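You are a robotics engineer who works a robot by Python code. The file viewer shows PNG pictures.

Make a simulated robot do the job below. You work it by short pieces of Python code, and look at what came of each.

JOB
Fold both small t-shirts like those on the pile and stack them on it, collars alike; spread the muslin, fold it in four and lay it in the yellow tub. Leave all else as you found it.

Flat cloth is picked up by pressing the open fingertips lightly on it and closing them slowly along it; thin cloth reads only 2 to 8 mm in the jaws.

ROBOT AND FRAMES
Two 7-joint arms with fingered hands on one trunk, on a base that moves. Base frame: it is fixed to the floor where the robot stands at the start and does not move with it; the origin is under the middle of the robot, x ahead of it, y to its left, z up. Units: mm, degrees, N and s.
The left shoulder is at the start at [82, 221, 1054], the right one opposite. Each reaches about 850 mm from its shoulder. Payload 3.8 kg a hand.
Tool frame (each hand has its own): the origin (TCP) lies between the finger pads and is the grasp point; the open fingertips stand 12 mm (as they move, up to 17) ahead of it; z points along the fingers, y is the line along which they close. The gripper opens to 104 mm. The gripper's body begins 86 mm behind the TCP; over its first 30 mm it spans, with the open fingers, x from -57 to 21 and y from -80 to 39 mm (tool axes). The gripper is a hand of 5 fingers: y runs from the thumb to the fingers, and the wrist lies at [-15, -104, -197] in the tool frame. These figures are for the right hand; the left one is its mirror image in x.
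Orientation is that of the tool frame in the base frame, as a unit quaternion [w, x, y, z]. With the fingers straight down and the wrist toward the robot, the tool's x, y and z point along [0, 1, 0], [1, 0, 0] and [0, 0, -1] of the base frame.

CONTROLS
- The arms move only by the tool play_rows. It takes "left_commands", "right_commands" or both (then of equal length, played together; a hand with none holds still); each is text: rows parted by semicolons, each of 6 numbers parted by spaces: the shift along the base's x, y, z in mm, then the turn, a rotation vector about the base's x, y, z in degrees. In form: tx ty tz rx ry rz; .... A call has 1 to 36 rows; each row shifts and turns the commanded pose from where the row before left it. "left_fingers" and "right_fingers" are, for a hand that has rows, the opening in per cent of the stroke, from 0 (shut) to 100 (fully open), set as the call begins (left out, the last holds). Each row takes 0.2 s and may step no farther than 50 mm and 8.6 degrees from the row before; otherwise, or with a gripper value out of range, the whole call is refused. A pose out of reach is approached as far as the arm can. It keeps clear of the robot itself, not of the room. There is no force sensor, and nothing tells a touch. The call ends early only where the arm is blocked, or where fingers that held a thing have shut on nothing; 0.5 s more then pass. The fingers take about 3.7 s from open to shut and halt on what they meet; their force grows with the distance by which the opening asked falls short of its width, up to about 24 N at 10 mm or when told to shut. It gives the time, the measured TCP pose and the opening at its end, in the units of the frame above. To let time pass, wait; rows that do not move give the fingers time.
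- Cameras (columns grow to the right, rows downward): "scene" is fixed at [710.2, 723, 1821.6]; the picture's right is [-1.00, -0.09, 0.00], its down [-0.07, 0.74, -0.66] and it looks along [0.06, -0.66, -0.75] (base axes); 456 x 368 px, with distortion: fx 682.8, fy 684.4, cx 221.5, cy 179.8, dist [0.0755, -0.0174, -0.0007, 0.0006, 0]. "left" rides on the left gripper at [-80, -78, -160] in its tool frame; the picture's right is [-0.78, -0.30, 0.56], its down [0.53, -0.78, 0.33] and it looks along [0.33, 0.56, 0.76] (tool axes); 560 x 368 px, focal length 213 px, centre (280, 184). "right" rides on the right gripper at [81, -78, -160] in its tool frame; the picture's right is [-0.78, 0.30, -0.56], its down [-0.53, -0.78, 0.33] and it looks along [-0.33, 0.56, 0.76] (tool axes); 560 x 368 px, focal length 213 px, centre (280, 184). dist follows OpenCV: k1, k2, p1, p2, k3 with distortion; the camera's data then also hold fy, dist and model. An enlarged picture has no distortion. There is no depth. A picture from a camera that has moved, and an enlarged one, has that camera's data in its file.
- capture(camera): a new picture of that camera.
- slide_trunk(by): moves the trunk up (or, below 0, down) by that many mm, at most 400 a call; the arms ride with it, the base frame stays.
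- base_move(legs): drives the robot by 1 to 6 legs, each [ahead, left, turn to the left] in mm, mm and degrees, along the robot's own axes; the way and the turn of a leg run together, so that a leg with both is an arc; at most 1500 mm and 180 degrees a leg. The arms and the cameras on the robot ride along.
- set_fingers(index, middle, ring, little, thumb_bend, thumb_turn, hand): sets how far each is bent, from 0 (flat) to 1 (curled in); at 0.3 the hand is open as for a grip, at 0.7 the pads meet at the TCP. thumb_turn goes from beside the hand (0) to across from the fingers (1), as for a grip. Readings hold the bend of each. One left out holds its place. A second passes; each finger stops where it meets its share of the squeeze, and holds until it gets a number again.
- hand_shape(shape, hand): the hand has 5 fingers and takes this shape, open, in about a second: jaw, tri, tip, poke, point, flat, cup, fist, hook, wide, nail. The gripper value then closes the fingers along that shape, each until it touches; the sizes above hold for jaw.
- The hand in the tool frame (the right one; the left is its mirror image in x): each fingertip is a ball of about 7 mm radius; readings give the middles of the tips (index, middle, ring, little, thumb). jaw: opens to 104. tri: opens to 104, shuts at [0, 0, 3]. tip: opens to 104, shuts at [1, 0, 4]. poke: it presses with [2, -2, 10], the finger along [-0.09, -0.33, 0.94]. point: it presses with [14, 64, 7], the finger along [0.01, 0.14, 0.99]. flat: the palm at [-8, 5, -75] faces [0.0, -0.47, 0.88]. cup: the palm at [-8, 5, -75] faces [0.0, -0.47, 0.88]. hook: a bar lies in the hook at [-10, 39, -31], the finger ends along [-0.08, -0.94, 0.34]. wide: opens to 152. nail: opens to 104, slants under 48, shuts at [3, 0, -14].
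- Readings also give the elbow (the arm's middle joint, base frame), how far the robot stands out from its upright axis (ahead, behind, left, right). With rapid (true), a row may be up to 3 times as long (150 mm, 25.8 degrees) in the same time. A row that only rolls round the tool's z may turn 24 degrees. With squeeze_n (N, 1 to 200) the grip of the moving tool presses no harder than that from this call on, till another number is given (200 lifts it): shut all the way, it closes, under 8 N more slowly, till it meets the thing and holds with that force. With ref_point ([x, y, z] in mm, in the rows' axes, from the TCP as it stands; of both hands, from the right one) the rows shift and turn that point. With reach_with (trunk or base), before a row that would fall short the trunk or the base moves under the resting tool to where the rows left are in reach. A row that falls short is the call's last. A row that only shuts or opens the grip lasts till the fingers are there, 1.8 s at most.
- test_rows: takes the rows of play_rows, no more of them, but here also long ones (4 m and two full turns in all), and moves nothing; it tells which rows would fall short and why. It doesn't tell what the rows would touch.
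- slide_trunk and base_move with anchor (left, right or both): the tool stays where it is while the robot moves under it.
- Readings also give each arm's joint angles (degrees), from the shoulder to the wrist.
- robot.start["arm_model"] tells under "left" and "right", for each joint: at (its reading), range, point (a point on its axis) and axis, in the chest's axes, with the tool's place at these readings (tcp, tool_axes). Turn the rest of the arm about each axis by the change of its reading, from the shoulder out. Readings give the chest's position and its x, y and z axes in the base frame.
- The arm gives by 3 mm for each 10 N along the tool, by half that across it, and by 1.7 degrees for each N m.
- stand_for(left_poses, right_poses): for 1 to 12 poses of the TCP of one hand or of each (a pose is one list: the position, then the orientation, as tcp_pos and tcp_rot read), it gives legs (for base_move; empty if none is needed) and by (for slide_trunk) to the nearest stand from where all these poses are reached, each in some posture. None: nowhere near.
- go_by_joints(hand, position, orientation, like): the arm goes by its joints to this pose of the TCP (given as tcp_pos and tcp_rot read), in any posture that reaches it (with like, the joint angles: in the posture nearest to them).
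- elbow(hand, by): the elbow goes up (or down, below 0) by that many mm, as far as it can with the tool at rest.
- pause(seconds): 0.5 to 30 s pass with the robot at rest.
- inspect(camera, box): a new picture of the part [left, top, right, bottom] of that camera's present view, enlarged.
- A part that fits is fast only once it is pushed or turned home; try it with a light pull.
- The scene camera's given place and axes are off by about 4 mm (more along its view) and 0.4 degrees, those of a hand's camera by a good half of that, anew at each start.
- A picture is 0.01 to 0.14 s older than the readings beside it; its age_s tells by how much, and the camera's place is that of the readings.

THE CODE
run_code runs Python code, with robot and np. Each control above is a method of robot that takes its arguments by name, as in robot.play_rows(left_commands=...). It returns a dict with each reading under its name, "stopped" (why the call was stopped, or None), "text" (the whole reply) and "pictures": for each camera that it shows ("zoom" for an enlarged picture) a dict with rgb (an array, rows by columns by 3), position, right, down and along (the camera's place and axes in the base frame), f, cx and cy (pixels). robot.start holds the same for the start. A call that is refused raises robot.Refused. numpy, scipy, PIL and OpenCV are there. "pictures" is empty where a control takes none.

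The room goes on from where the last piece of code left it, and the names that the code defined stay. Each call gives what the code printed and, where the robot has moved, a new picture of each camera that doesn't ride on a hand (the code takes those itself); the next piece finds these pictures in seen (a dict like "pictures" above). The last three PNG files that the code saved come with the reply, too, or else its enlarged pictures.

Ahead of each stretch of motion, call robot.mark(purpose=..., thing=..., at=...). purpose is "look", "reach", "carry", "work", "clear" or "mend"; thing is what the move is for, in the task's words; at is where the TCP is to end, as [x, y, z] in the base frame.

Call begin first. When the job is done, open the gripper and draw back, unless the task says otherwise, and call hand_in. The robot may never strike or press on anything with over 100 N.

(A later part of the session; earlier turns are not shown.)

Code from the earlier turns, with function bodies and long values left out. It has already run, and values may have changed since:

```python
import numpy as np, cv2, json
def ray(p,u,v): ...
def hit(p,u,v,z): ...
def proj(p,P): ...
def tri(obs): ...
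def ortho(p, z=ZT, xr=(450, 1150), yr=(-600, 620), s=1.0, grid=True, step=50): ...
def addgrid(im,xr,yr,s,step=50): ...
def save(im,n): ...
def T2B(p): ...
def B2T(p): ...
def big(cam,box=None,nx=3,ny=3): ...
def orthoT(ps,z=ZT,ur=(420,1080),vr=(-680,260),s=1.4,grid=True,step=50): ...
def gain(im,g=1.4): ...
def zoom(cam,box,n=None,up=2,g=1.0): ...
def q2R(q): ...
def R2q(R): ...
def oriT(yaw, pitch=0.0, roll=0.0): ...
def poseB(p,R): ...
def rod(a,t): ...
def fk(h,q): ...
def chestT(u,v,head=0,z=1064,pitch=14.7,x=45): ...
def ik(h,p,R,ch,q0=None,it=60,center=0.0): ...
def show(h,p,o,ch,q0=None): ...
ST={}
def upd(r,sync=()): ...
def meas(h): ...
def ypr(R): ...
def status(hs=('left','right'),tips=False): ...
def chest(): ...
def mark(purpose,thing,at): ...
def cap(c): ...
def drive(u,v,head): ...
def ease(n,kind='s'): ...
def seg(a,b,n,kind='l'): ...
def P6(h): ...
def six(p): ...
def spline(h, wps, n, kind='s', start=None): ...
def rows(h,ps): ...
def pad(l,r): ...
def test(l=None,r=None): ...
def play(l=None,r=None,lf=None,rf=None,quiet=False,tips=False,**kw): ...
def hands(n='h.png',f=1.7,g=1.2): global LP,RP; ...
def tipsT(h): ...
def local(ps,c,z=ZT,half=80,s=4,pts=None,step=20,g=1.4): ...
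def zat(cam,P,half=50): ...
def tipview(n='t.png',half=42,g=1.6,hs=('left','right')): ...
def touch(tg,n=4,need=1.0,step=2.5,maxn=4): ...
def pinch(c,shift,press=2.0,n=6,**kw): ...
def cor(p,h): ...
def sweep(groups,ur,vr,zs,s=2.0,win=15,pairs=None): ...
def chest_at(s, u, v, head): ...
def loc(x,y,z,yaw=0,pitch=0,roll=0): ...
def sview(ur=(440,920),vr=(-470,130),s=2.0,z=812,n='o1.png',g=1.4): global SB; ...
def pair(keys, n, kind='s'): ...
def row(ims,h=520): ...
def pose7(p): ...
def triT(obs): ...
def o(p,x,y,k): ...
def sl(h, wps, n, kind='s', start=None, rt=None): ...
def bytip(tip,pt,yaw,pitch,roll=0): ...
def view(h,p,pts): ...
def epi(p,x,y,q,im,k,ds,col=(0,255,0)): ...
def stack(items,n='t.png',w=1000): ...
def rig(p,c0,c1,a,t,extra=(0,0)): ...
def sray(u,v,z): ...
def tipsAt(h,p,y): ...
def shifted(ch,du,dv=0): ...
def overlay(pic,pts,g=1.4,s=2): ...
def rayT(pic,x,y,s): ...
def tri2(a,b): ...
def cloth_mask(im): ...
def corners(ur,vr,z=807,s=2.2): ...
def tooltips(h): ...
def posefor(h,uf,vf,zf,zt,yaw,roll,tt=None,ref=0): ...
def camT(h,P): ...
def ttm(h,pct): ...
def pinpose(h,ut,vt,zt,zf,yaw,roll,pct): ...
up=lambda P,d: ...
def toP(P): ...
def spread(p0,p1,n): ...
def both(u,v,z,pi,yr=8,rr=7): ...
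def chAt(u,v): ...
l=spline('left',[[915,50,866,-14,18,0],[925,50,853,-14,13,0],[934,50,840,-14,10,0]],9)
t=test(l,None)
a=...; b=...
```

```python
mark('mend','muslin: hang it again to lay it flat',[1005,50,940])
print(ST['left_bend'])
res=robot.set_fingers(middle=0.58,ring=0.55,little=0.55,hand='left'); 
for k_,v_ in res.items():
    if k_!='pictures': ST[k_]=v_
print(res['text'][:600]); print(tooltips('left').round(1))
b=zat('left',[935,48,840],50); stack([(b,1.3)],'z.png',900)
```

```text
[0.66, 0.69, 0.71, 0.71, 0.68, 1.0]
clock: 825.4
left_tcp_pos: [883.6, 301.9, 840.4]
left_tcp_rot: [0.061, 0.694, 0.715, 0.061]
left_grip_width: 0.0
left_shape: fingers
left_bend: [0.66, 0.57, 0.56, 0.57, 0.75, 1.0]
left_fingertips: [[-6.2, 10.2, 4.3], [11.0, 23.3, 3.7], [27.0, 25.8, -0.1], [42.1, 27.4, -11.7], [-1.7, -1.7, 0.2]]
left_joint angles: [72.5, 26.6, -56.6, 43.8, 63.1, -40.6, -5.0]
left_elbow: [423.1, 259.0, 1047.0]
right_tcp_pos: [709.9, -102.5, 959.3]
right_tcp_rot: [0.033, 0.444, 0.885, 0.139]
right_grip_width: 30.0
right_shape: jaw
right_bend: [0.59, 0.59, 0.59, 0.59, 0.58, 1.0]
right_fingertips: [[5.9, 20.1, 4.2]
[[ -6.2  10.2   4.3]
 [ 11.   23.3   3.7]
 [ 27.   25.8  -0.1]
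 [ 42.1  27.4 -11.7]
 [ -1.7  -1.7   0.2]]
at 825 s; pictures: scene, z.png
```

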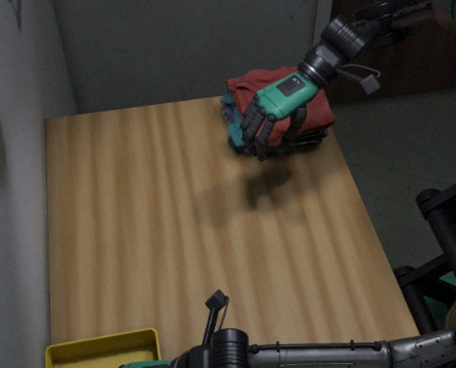

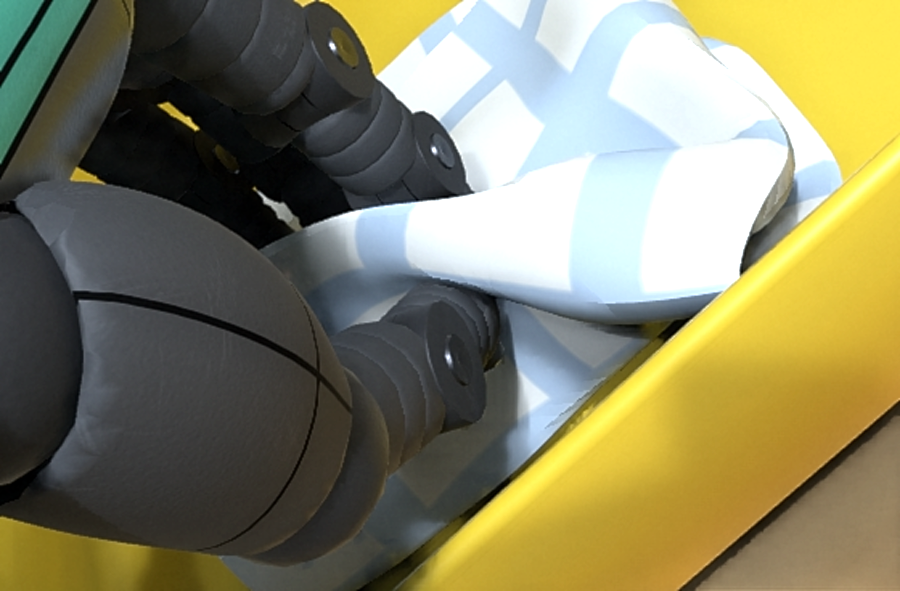

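```python
l=spline('left',[[945,50,875,-10,15,0],[975,50,915,-4,23,0],[1005,50,942,0,29,0]],14)
t=test(l,None)
if t['text'].startswith('every'):
    play(l,None,tips=True)
    a=zat('right',[1000,45,885],85); b=zat('left',[1005,45,890],95)
    stack([(a,1.3),(b,1.2)],'z.png',1000)
```

```text
left 14 max step 11.6 mm 2.3 deg
every row is in reach
left fingertips at the last pose, as now bent (base frame): [[965.0, 318.0, 944.0], [971.0, 338.0, 951.0], [967.0, 353.0, 955.0], [959.0, 366.0, 967.0], [951.0, 319.0, 942.0]]
t 828.6 stopped None base [ 179. -198.] 0.4 chest [ 187. -197. 1154.] [-227.0, 229.0]
  left [1003.5   50.   942.6] [ 0.2 29.1 -0.3] dev [-1.5  0.   0.6] w 0.0 q [ 77.  23. -56.  44.  33. -30.  29.] elb [ 491.  118. 1066.]
    tips [[-6.2, 10.2, 4.3], [11.0, 23.3, 3.7], [27.0, 27.2, 0.4], [42.7, 29.4, -12.4], [-1.3, -2.0, -0.3]] [0.66, 0.57, 0.56, 0.55, 0.77, 1.0]
at 830 s; pictures: scene, z.png
```

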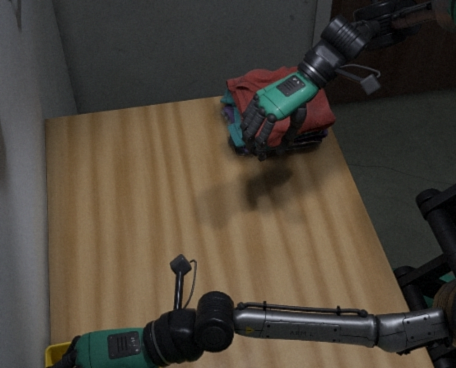

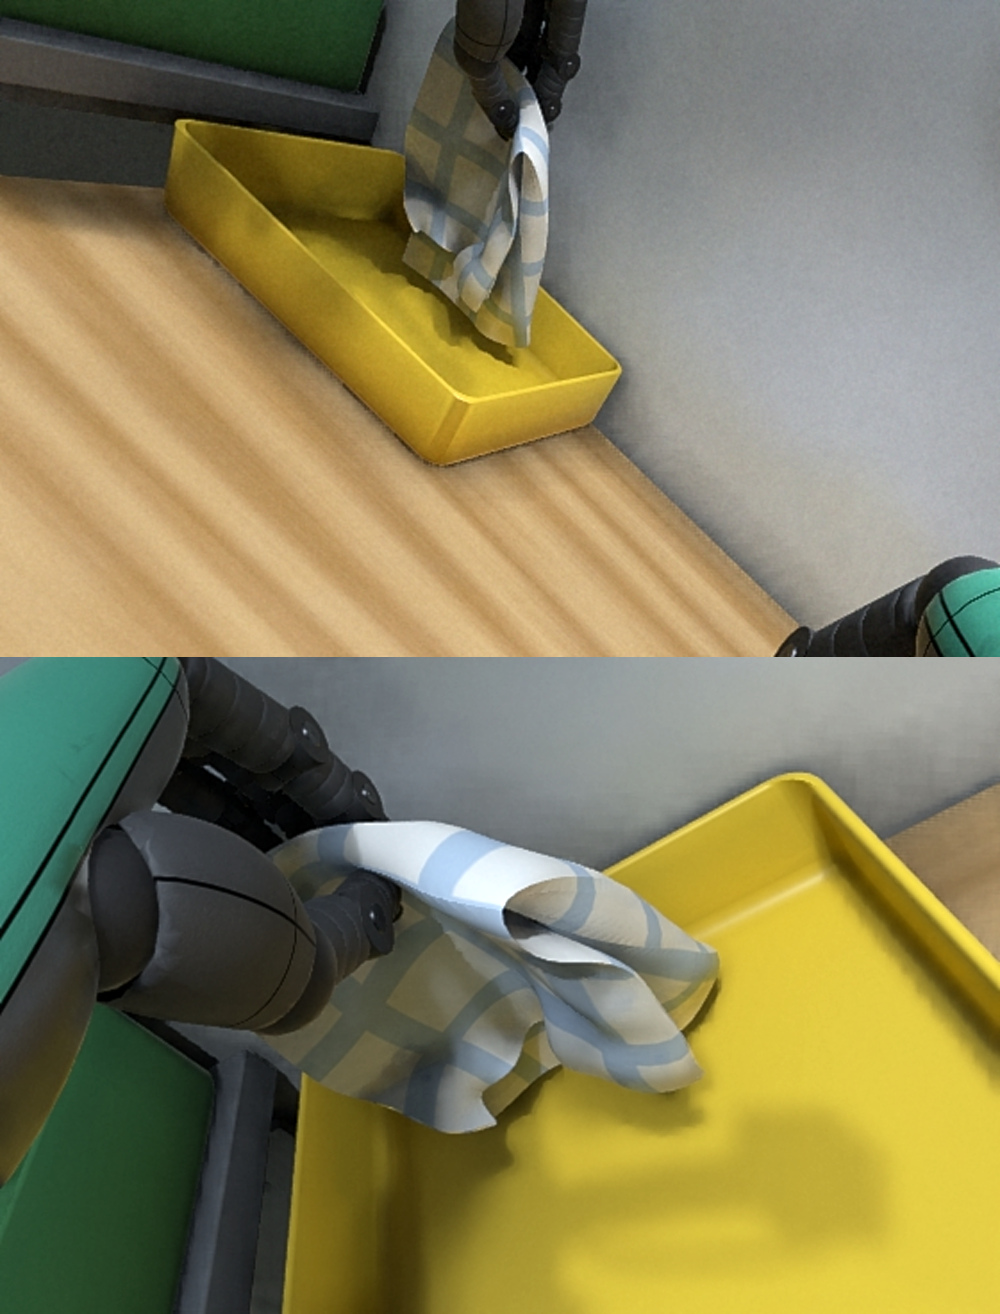

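```python
k=1000/560
print('fold right end',triT([o(a,528,152,k),o(b,505,253,k)]))
print('top right corner',triT([o(a,528,346,k),o(b,720,305,k)]))
print('bottom right corner',triT([o(a,478,311,k),o(b,702,418,k)]))
print('bottom left corner',triT([o(a,418,232,k),o(b,494,468,k)]))
print('tub far right',triT([o(a,619,370,k),o(b,800,118,k)]))
print('thumb tip',triT([o(a,508,128,k),o(b,385,243,k)]), tipsT('left')[4])
s_=zat('scene',[1000,0,880],70); stack([(s_,1.4)],'z2.png',700)
```

```text
fold right end (array([970.1,  20.3, 939.6]), [6.4, 6.4])
top right corner (array([1.0285e+03, 7.0000e-01, 8.2330e+02]), [7.4, 7.4])
bottom right corner (array([986.8,  18.4, 837.3]), [7.2, 7.2])
bottom left corner (array([999.1,  87.1, 838.6]), [6.4, 6.4])
tub far right (array([1056. ,  -52.5,  849. ]), [9.5, 9.5])
thumb tip (array([1009.9,   62.1,  927.6]), [8.0, 8.0]) [1001.65051024   48.74005877  941.89637475]
at 830 s; pictures: z2.png
```

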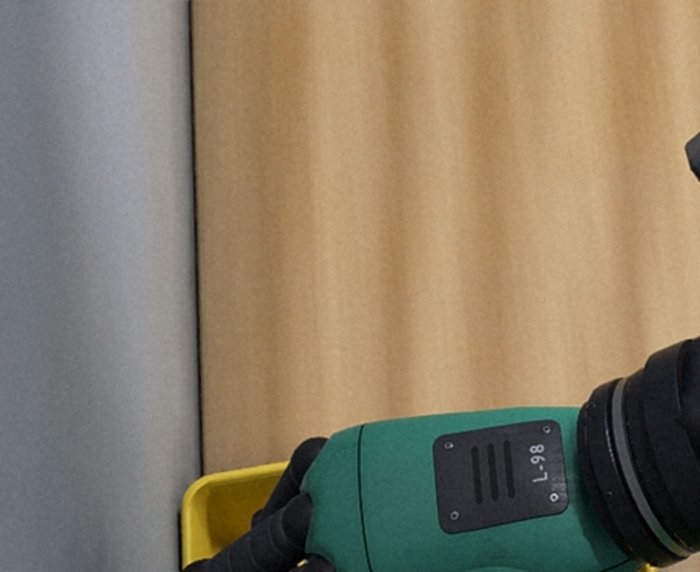

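```python
mark('carry','muslin: lay it flat in the yellow tub',[940,48,837])
l=spline('left',[[1028,48,932,18,34,0],[1026,48,915,20,33,0],[1004,48,896,20,29,0],[975,48,870,20,23,0]],15)
t=test(l,None)
if t['text'].startswith('every'):
    play(l,None)
    a=zat('right',[990,45,845],75); b=zat('left',[995,45,840],85)
    stack([(a,1.3),(b,1.2)],'z.png',1000)
```

```text
left 15 max step 16.1 mm 2.7 deg
every row is in reach
left fingertips at the last pose, as now bent (base frame): [[937.0, 313.0, 871.0], [937.0, 334.0, 877.0], [928.0, 347.0, 881.0], [917.0, 358.0, 893.0], [923.0, 309.0, 870.0]]
t 833.1 stopped None base [ 179. -198.] 0.4 chest [ 187. -197. 1154.] [-227.0, 229.0]
  left [973.4  47.5 870.6] [20.3 23.  -0.1] dev [-1.6 -0.5  0.6] w 0.0 q [ 70.  16. -50.  44.   2. -48.  58.] elb [ 487.   83. 1030.]
at 833 s; pictures: scene, z.png
```

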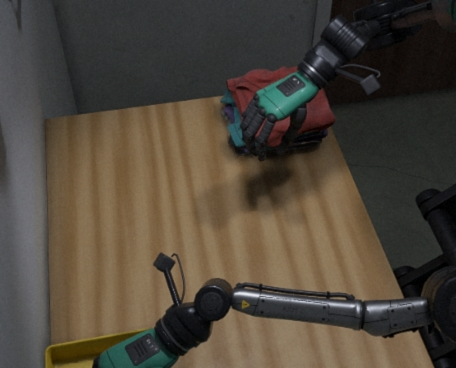

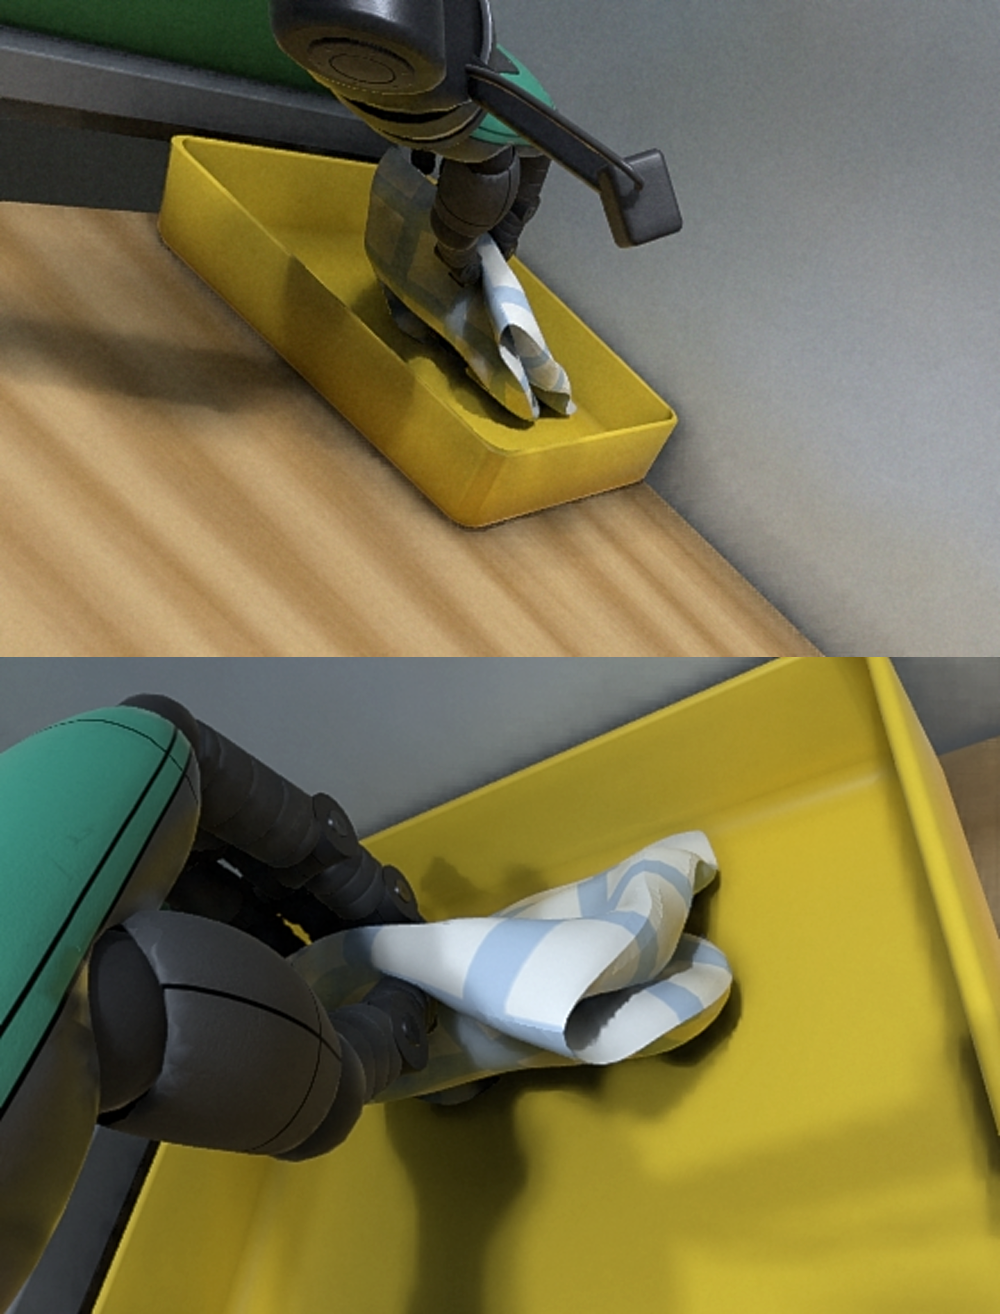

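```python
a=zat('right',[985,65,825],35); b=zat('left',[985,65,822],42)
stack([(a,2.2),(b,2.0)],'z.png',900)
```

```text
at 833 s; pictures: z.png
```

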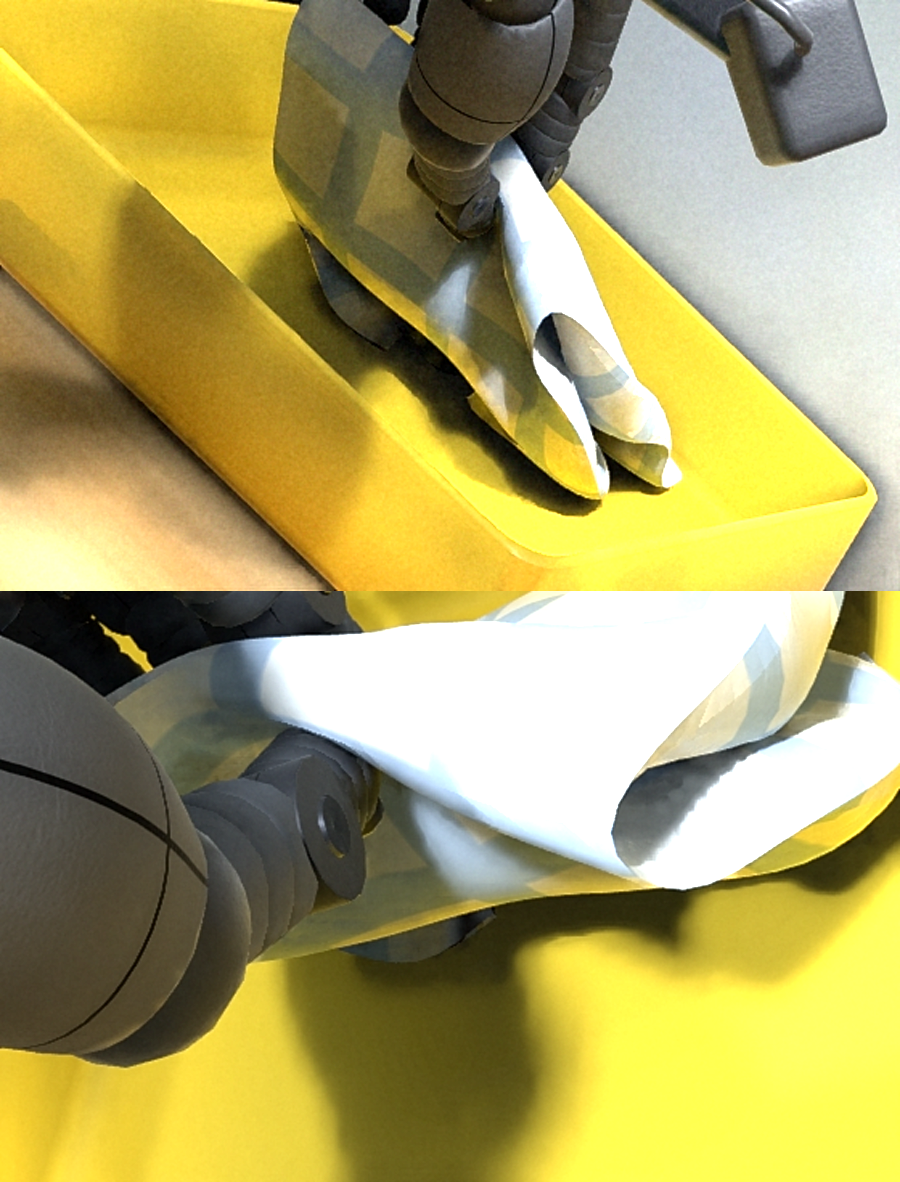

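```python
mark('mend','muslin: draw it in over the near rim so it lies flat',[1020,48,837])
l=spline('left',[[975,48,925,19,20,0],[945,48,978,18,16,0],[875,48,980,17,12,0],[848,48,948,17,10,0],[868,48,932,17,10,0],[905,48,922,17,12,0],[938,48,905,17,15,0]],30)
l2=spline('left',[[970,48,885,17,20,0],[998,48,860,16,26,0],[1021,48,837,15,31,0]],6,start=l[-1])
t=test(list(l)+list(l2),None)
if t['text'].startswith('every'):
    play(l,None)
    a=zat('right',[915,45,865],80); b=zat('left',[915,45,865],85)
    stack([(a,1.3),(b,1.1)],'z.png',1000)
```

```text
left 36 max step 22.0 mm 3.6 deg
left hand would fall short: row 35, 36 (row 35: the arm is stretched; short by 6.0 mm and 1.0 degrees; the last pose is in reach with the trunk moved by -100.0 mm; with reach_with the robot looks for a place from which the rows are in reach)
left fingertips at the last pose, as now bent (base frame): [[981.0, 325.0, 839.0], [982.0, 345.0, 847.0], [974.0, 359.0, 852.0], [962.0, 369.0, 863.0], [967.0, 322.0, 837.0]]
at 833 s; pictures: scene
```

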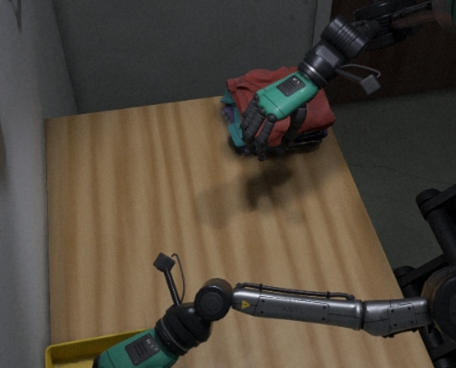

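```python
for e in ([1012,48,837,12,33,0],[1015,48,837,12,37,0],[1020,48,838,12,40,0],[1020,48,838,8,38,0],[1030,48,850,12,42,0]):
    t=robot.test_rows(left_commands=rows('left',[np.array(e,float)])) if False else None
    l2=spline('left',[[995,48,860,15,28,0],e],8)
    print(e); t=test(l2,None)
    show('left',e[:3],e[3:],chest(),ST['left_joint angles'])
```

```text
[1012, 48, 837, 12, 33, 0]
left 8 max step 8.7 mm 2.0 deg
left hand would fall short: row 8 (row 8: the arm is stretched; short by 3.0 mm and 0.0 degrees; the last pose is in reach with the trunk moved by -100.0 mm; with reach_with the robot looks for a place from which the rows are in reach)
left fingertips at the last pose, as now bent (base frame): [[973.0, 321.0, 840.0], [974.0, 341.0, 847.0], [967.0, 356.0, 852.0], [956.0, 366.0, 864.0], [959.0, 319.0, 837.0]]
left [1012, 48, 837] [12, 33, 0] err 6 marg 5 [ 75.  -1.   6.   7. -73. -12.  70.] [ 506.   26. 1063.]
[1015, 48, 837, 12, 37, 0]
left 8 max step 8.0 mm 2.5 deg
left hand would fall short: row 8 (row 8: the arm is stretched; short by 5.0 mm and 1.0 degrees; the last pose is in reach with the trunk moved by -100.0 mm; with reach_with the robot looks for a place from which the rows are in reach)
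left fingertips at the last pose, as now bent (base frame): [[976.0, 322.0, 840.0], [976.0, 342.0, 849.0], [969.0, 356.0, 854.0], [957.0, 367.0, 865.0], [962.0, 320.0, 837.0]]
left [1015, 48, 837] [12, 37, 0] err 10 marg 11 [ 71.   0.  -3.  13. -77. -12.  83.] [ 498.   26. 1041.]
[1020, 48, 838, 12, 40, 0]
left 8 max step 8.5 mm 2.9 deg
left hand would fall short: row 7, 8 (row 7: the arm is stretched; short by 5.0 mm and 2.0 degrees; the last pose is in reach with the trunk moved by -100.0 mm; with reach_with the robot looks for a place from which the rows are in reach)
left fingertips at the last pose, as now bent (base frame): [[980.0, 323.0, 842.0], [981.0, 343.0, 851.0], [973.0, 357.0, 856.0], [960.0, 367.0, 867.0], [966.0, 322.0, 838.0]]
left [1020, 48, 838] [12, 40, 0] err 15 marg 8 [ 72.   1. -13.  10. -92. -13. 109.] [ 501.   26. 1047.]
[1020, 48, 838, 8, 38, 0]
left 8 max step 8.5 mm 3.0 deg
left hand would fall short: row 7, 8 (row 7: the arm is stretched; short by 4.0 mm and 1.0 degrees; the last pose is in reach with the trunk moved by -100.0 mm; with reach_with the robot looks for a place from which the rows are in reach)
left fingertips at the last pose, as now bent (base frame): [[980.0, 322.0, 842.0], [982.0, 342.0, 850.0], [976.0, 356.0, 855.0], [964.0, 368.0, 866.0], [966.0, 322.0, 838.0]]
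left [1020, 48, 838] [8, 38, 0] err 10 marg 7 [ 73.   1.  -2.   9. -97.  -7. 102.] [ 502.   31. 1051.]
[1030, 48, 850, 12, 42, 0]
left 8 max step 9.1 mm 3.2 deg
left hand would fall short: row 6, 7, 8 (row 6: the arm is stretched; short by 4.0 mm and 1.0 degrees; the last pose is in reach with the trunk moved by -100.0 mm; with reach_with the robot looks for a place from which the rows are in reach)
left fingertips at the last pose, as now bent (base frame): [[990.0, 326.0, 854.0], [990.0, 345.0, 864.0], [982.0, 359.0, 869.0], [969.0, 369.0, 879.0], [976.0, 324.0, 849.0]]
left [1030, 48, 850] [12, 42, 0] err 30 marg 4 [ 75.   2. -26.   6. -92. -15. 121.] [ 506.   25. 1061.]
at 833 s; pictures: scene
```

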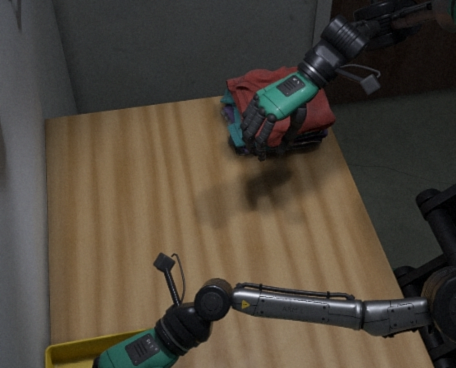

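```python
P=[643.2,-162,934.7,-92.1,2.9,0.2]; R=oriT(*P[3:]); C=camT('left',P)
rt,dn,al=R@np.array([-0.78,-0.30,0.56]),R@np.array([0.53,-0.78,0.33]),R@np.array([0.33,0.56,0.76])
def hit(x,y,z):
    d=al+rt*(x/k-280)/213+dn*(y/k-184)/213
    return (C+d*(z-C[2])/d[2])[:2]
for z in (150,250,330):
    print(z,'seam',(hit(895,343,z)-[56,-229]).round(),(hit(1000,305,z)-[56,-229]).round())
    print('   ',[tuple((hit(x,y,z)-[56,-229]).round()) for x,y in [(960,160),(900,175),(850,205),(820,238),(817,270),(835,293),(803,250)]])
print('table edge',hit(835,293,808),hit(700,180,808))
s_=zat('scene',[330,-200,550],230); stack([(s_,2.0)],'z2.png',900)
```

```text
150 seam [184. -33.] [ 39. -12.]
    [(np.float64(-133.0), np.float64(-273.0)), (np.float64(-62.0), np.float64(-314.0)), (np.float64(34.0), np.float64(-318.0)), (np.float64(119.0), np.float64(-290.0)), (np.float64(172.0), np.float64(-230.0)), (np.float64(183.0), np.float64(-168.0)), (np.float64(158.0), np.float64(-287.0))]
250 seam [219. -13.] [89.  6.]
    [(np.float64(-65.0), np.float64(-227.0)), (np.float64(-1.0), np.float64(-264.0)), (np.float64(85.0), np.float64(-268.0)), (np.float64(161.0), np.float64(-242.0)), (np.float64(208.0), np.float64(-189.0)), (np.float64(218.0), np.float64(-134.0)), (np.float64(196.0), np.float64(-240.0))]
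330 seam [246.   3.] [130.  20.]
    [(np.float64(-10.0), np.float64(-191.0)), (np.float64(48.0), np.float64(-224.0)), (np.float64(125.0), np.float64(-227.0)), (np.float64(194.0), np.float64(-204.0)), (np.float64(236.0), np.float64(-157.0)), (np.float64(246.0), np.float64(-106.0)), (np.float64(226.0), np.float64(-202.0))]
table edge [ 467.86561413 -170.48640934] [ 467.0624177  -308.55711946]
Traceback (most recent call last):
  File "code321", line 10, in <module>
    s_=zat('scene',[330,-200,550],230); stack([(s_,2.0)],'z2.png',900)
  File "code13", line 11, in zat
    return robot.inspect(camera=cam,box=[x0,y0,int(x0+2*hw),int(y0+2*half)])['pictures']['zoom']
           ~~~~~~~~~~~~~^^^^^^^^^^^^^^^^^^^^^^^^^^^^^^^^^^^^^^^^^^^^^^^^^^^^
Refused: -114 is not a number from 0 to 456
at 833 s; pictures: none, as the robot has not moved
```

```python
s_=robot.inspect(camera='scene',box=[296,170,456,368])['pictures']['zoom']; stack([(s_,2.4)],'z2.png',700)
for z in (500,600,700,780):
    print(z,[ (np.round(np.array(x),0)) for x in [sray(cap('scene'),395,272,z)] ]) if False else None
S_=cap('scene')
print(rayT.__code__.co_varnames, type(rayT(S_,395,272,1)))
for px in [(394,272),(416,198),(420,300)]:
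    c_,d_=rayT(S_,px[0],px[1],1)
    print(px,[np.round(c_+d_*(z-c_[2])/d_[2]) for z in (350,500,650,800)])
```

```text
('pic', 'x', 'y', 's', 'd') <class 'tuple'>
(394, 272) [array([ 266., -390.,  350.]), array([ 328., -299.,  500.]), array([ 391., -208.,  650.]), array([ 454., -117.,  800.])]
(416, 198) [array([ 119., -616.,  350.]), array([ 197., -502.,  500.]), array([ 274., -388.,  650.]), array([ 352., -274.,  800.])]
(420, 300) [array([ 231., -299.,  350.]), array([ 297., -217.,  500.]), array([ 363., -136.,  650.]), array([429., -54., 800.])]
at 833 s; pictures: z2.png
```

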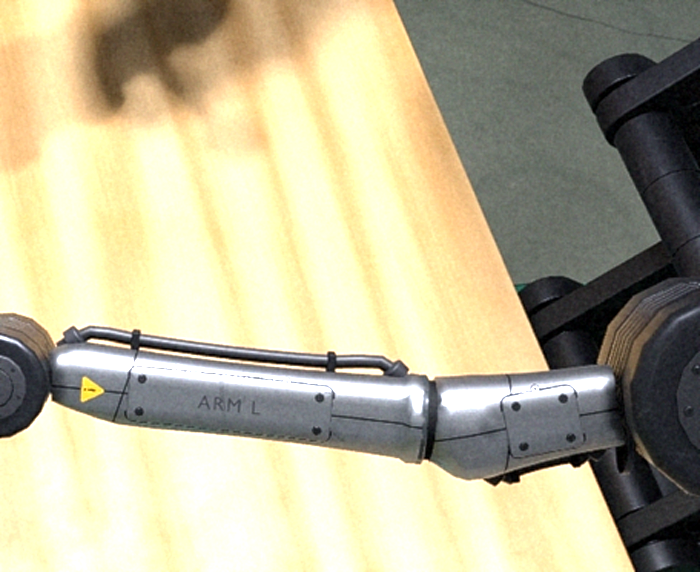

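```python
mark('mend','muslin: lift it out to draw it in over the near rim',[850,48,955])
l=spline('left',[[972,48,925,19,20,0],[940,48,980,18,16,0],[860,48,982,17,12,0],[812,48,958,17,9,0]],20)
t=test(l,None)
if t['text'].startswith('every'):
    play(l,None)
    leg=drive(217,-196,0); print(leg)
    res=robot.base_move(legs=[leg]); upd(res,('left','right')); status(); print(res['stopped'])
    hands()
    a=zat('right',[860,45,890],90); b=zat('left',[865,45,900],85)
    stack([(a,1.3),(b,1.1)],'z.png',900)
    a=local([LP],[970,47],858,150,2.6,None,20,1.0); save(a,'o1.png')
```

```text
left 20 max step 17.9 mm 1.0 deg
every row is in reach
left fingertips at the last pose, as now bent (base frame): [[780.0, 268.0, 956.0], [782.0, 289.0, 959.0], [775.0, 304.0, 963.0], [767.0, 317.0, 975.0], [766.0, 265.0, 958.0]]
t 837.4 stopped None base [ 179. -198.] 0.4 chest [ 187. -197. 1154.] [-227.0, 229.0]
  left [810.   48.3 958.3] [17.   9.1 -0.1] dev [-2.   0.3  0.3] w 0.0 q [ 57.  38. -37.  98.  23. -86.  48.] elb [ 424.  190. 1009.]
[38.49832821878711, 1.9542387417395293, -0.3999999999999986]
t 839.3 stopped None base [ 215. -194.] 0.4 chest [ 224. -194. 1154.] [-227.0, 230.0]
  left [849.   46.4 959.3] [16.7  9.1 -0.1] dev [0. 0. 0.] w 0.0 q [ 58.  38. -37.  98.  23. -86.  48.] elb [ 463.  191. 1010.]
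  right [ 691.7 -292.6  959.6] [20.1 16.1  3.9] dev [0. 0. 0.] w 30.0 q [ 34.  43. -29. 134.  33. -76.  35.] elb [ 386. -605.  960.]
None
at 841 s; pictures: scene, h.png, z.png, o1.png
```

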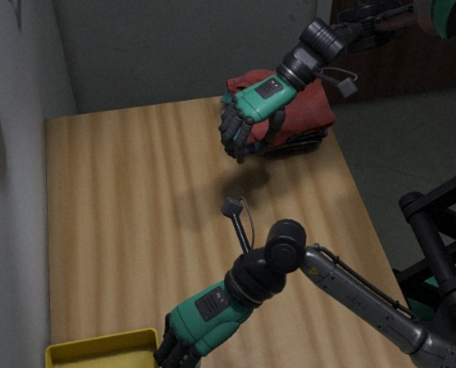

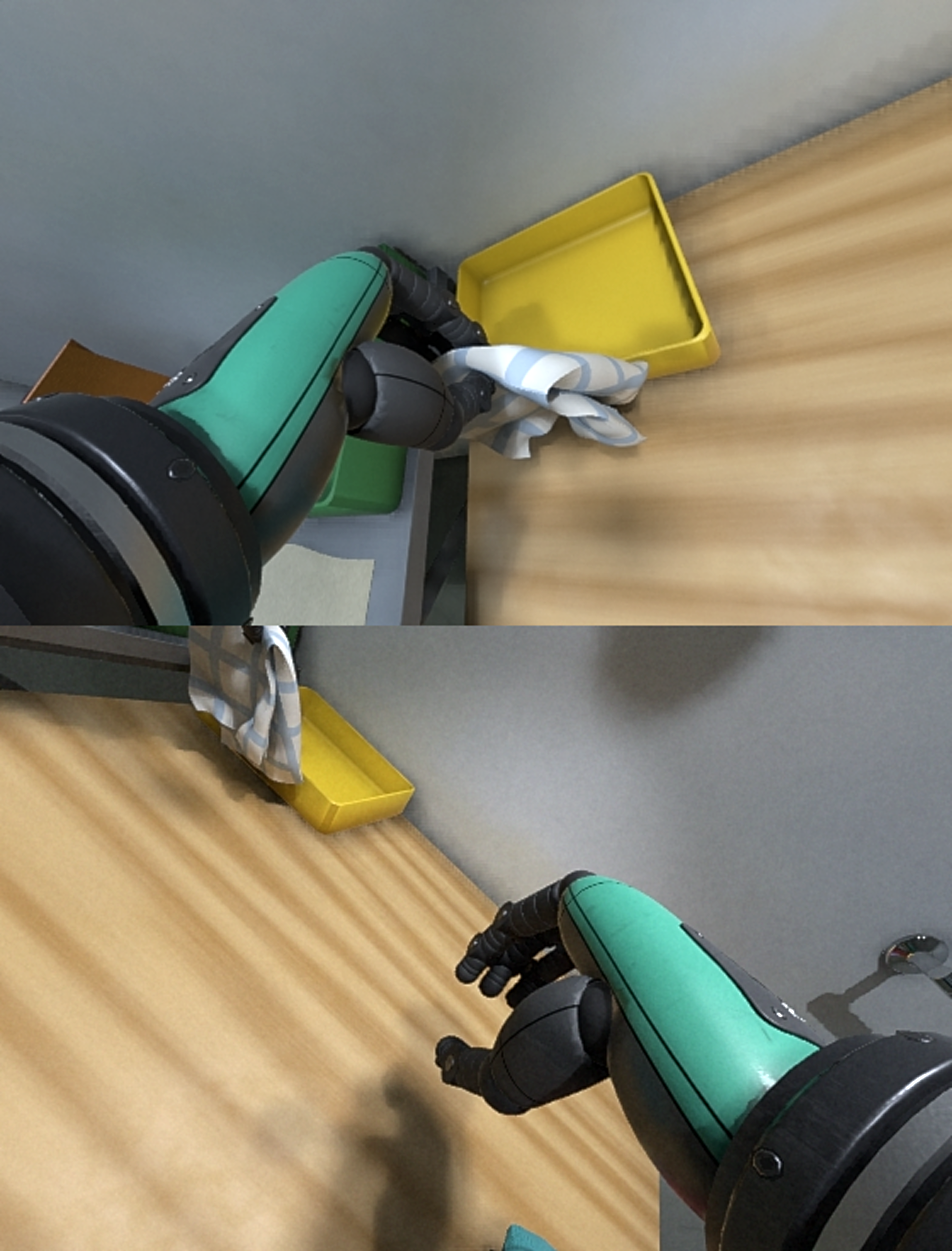

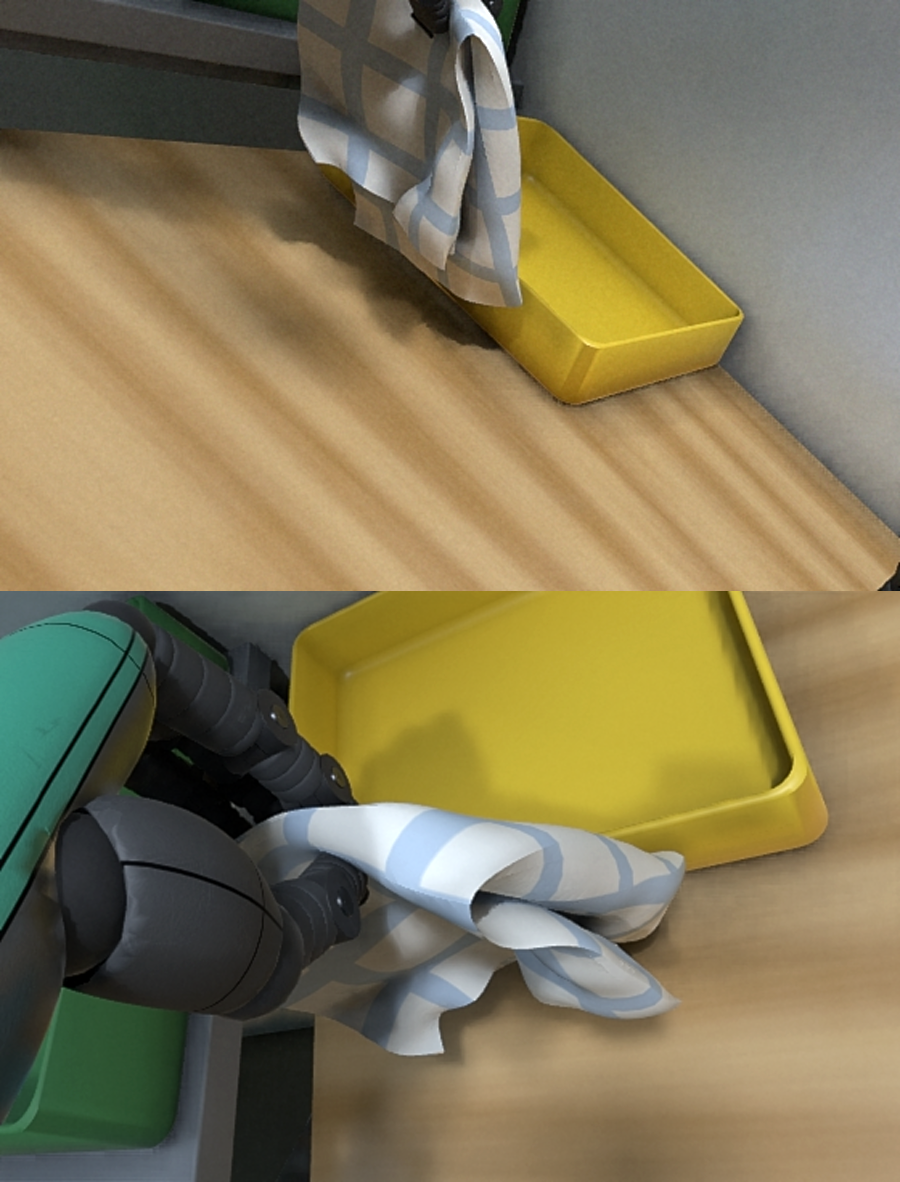

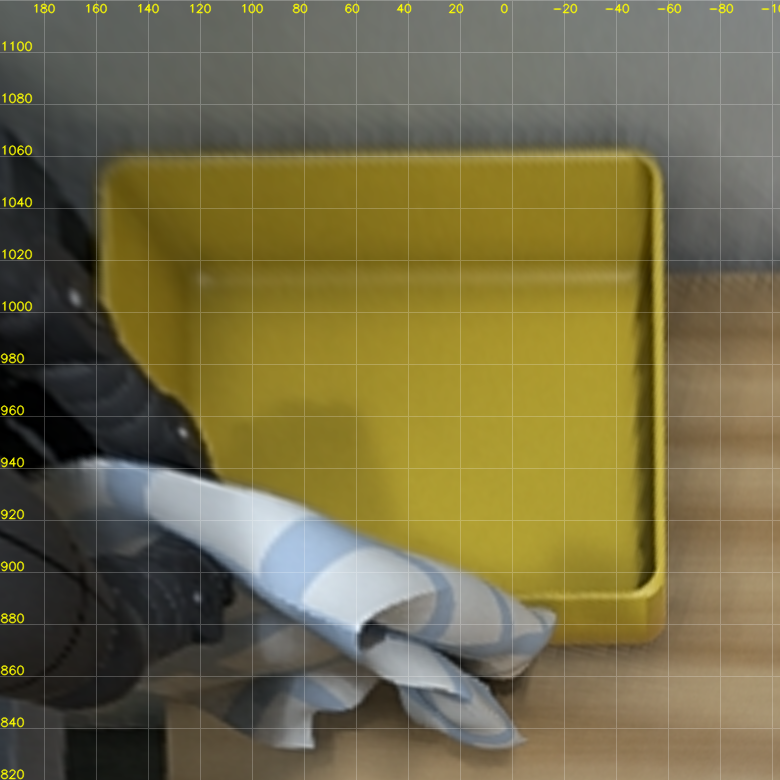

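```python
mark('carry','muslin: draw it in over the rim and lay it in the yellow tub',[1018,48,837])
l=spline('left',[[858,48,937,19,9,0],[885,48,926,20,9,0],[915,48,916,20,10,0],[942,48,902,20,11,0]],11)
l2=spline('left',[[970,48,884,20,13,0],[997,48,860,20,17,0],[1018,48,837,19,22,0]],10,start=l[-1])
t=test(list(l)+list(l2),None)
if t['text'].startswith('every'):
    play(l,None)
    a=zat('right',[920,45,865],75); b=zat('left',[915,45,865],85)
    stack([(a,1.3),(b,1.1)],'z.png',1000)
```

```text
left 21 max step 14.0 mm 1.7 deg
every row is in reach
left fingertips at the last pose, as now bent (base frame): [[980.0, 325.0, 836.0], [980.0, 346.0, 842.0], [972.0, 360.0, 847.0], [961.0, 370.0, 859.0], [966.0, 321.0, 836.0]]
t 843.4 stopped None base [ 215. -194.] 0.4 chest [ 225. -194. 1154.] [-227.0, 230.0]
  left [942.9  47.6 901.6] [20.1 11.   0.1] dev [ 0.9 -0.4 -0.4] w 0.0 q [ 64.  25. -42.  68.  14. -70.  47.] elb [ 504.  129. 1015.]
at 844 s; pictures: scene, z.png
```

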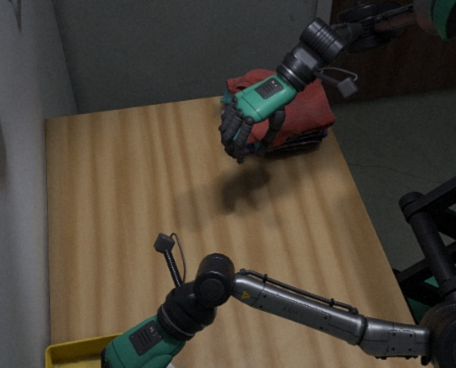

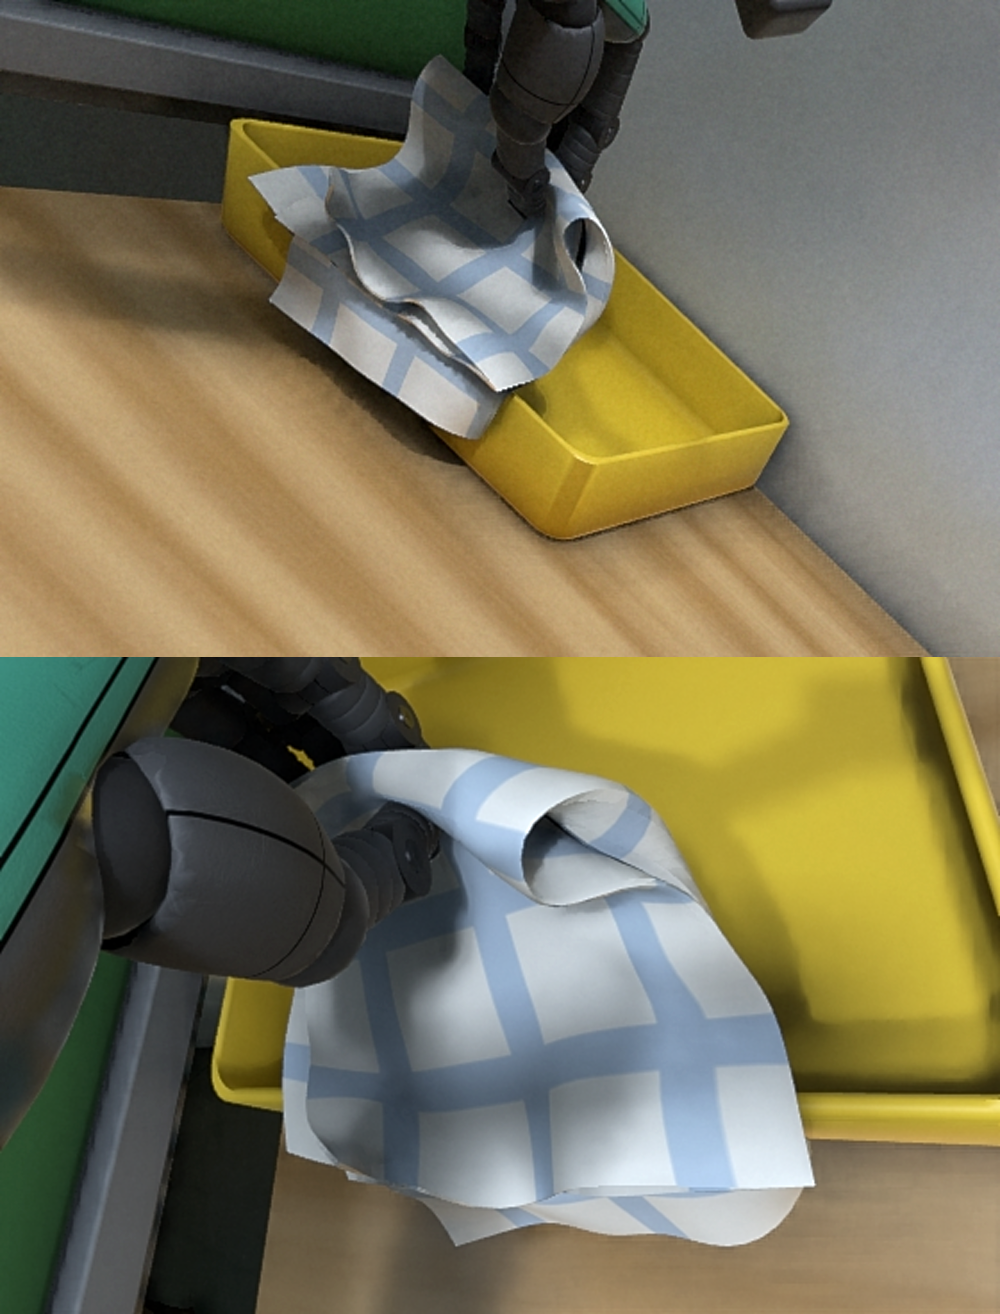

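```python
l2=spline('left',[[972,48,884,21,13,0],[999,48,860,22,17,0],[1020,48,837,22,21,0]],11)
t=test(l2,None)
if t['text'].startswith('every'):
    play(l2,None)
    a=zat('right',[975,45,835],75); b=zat('left',[975,45,830],95)
    stack([(a,1.3),(b,1.1)],'z.png',1000)
```

```text
left 11 max step 11.7 mm 1.4 deg
every row is in reach
left fingertips at the last pose, as now bent (base frame): [[982.0, 326.0, 836.0], [981.0, 347.0, 841.0], [972.0, 360.0, 846.0], [961.0, 371.0, 858.0], [968.0, 322.0, 836.0]]
t 846.3 stopped None base [ 215. -194.] 0.4 chest [ 225. -194. 1154.] [-227.0, 230.0]
  left [1020.5   47.6  836.7] [22.1 21.1 -0.1] dev [ 0.5 -0.4 -0.3] w 0.0 q [ 73.   8. -47.  26.  -2. -40.  59.] elb [ 538.   44. 1044.]
at 846 s; pictures: scene, z.png
```

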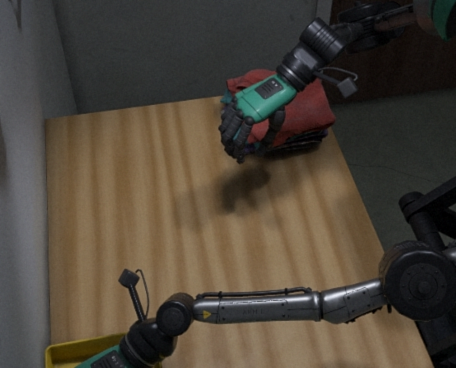

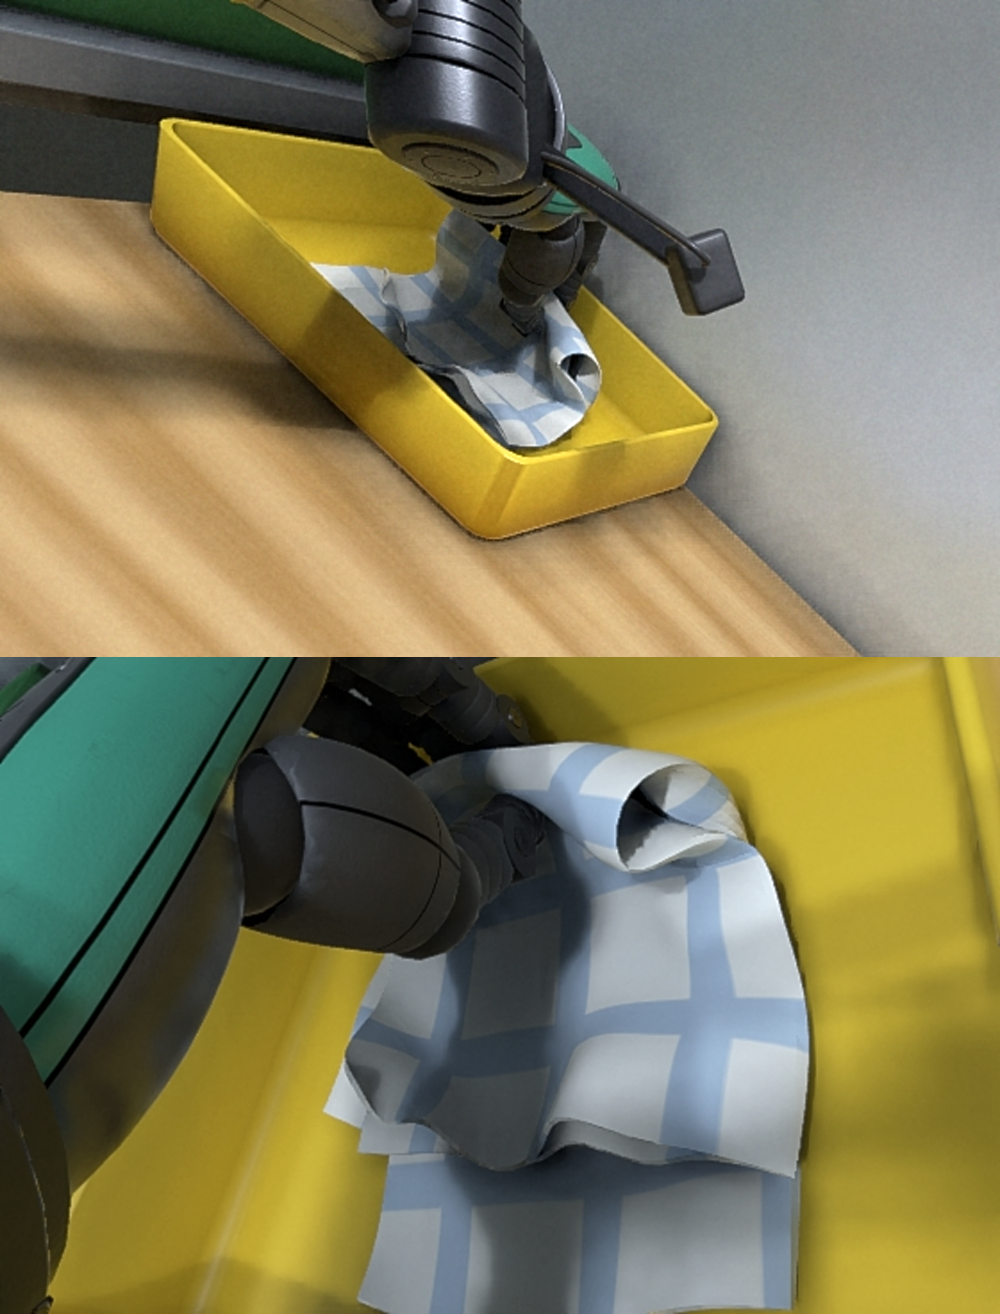

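```python
hands()
a=local([LP],[975,50],820,115,4.2,None,20,1.3); save(a,'o1.png')
b=zat('left',[945,70,820],60); stack([(b,1.5)],'z.png',1000)
```

```text
at 846 s; pictures: h.png, o1.png, z.png
```

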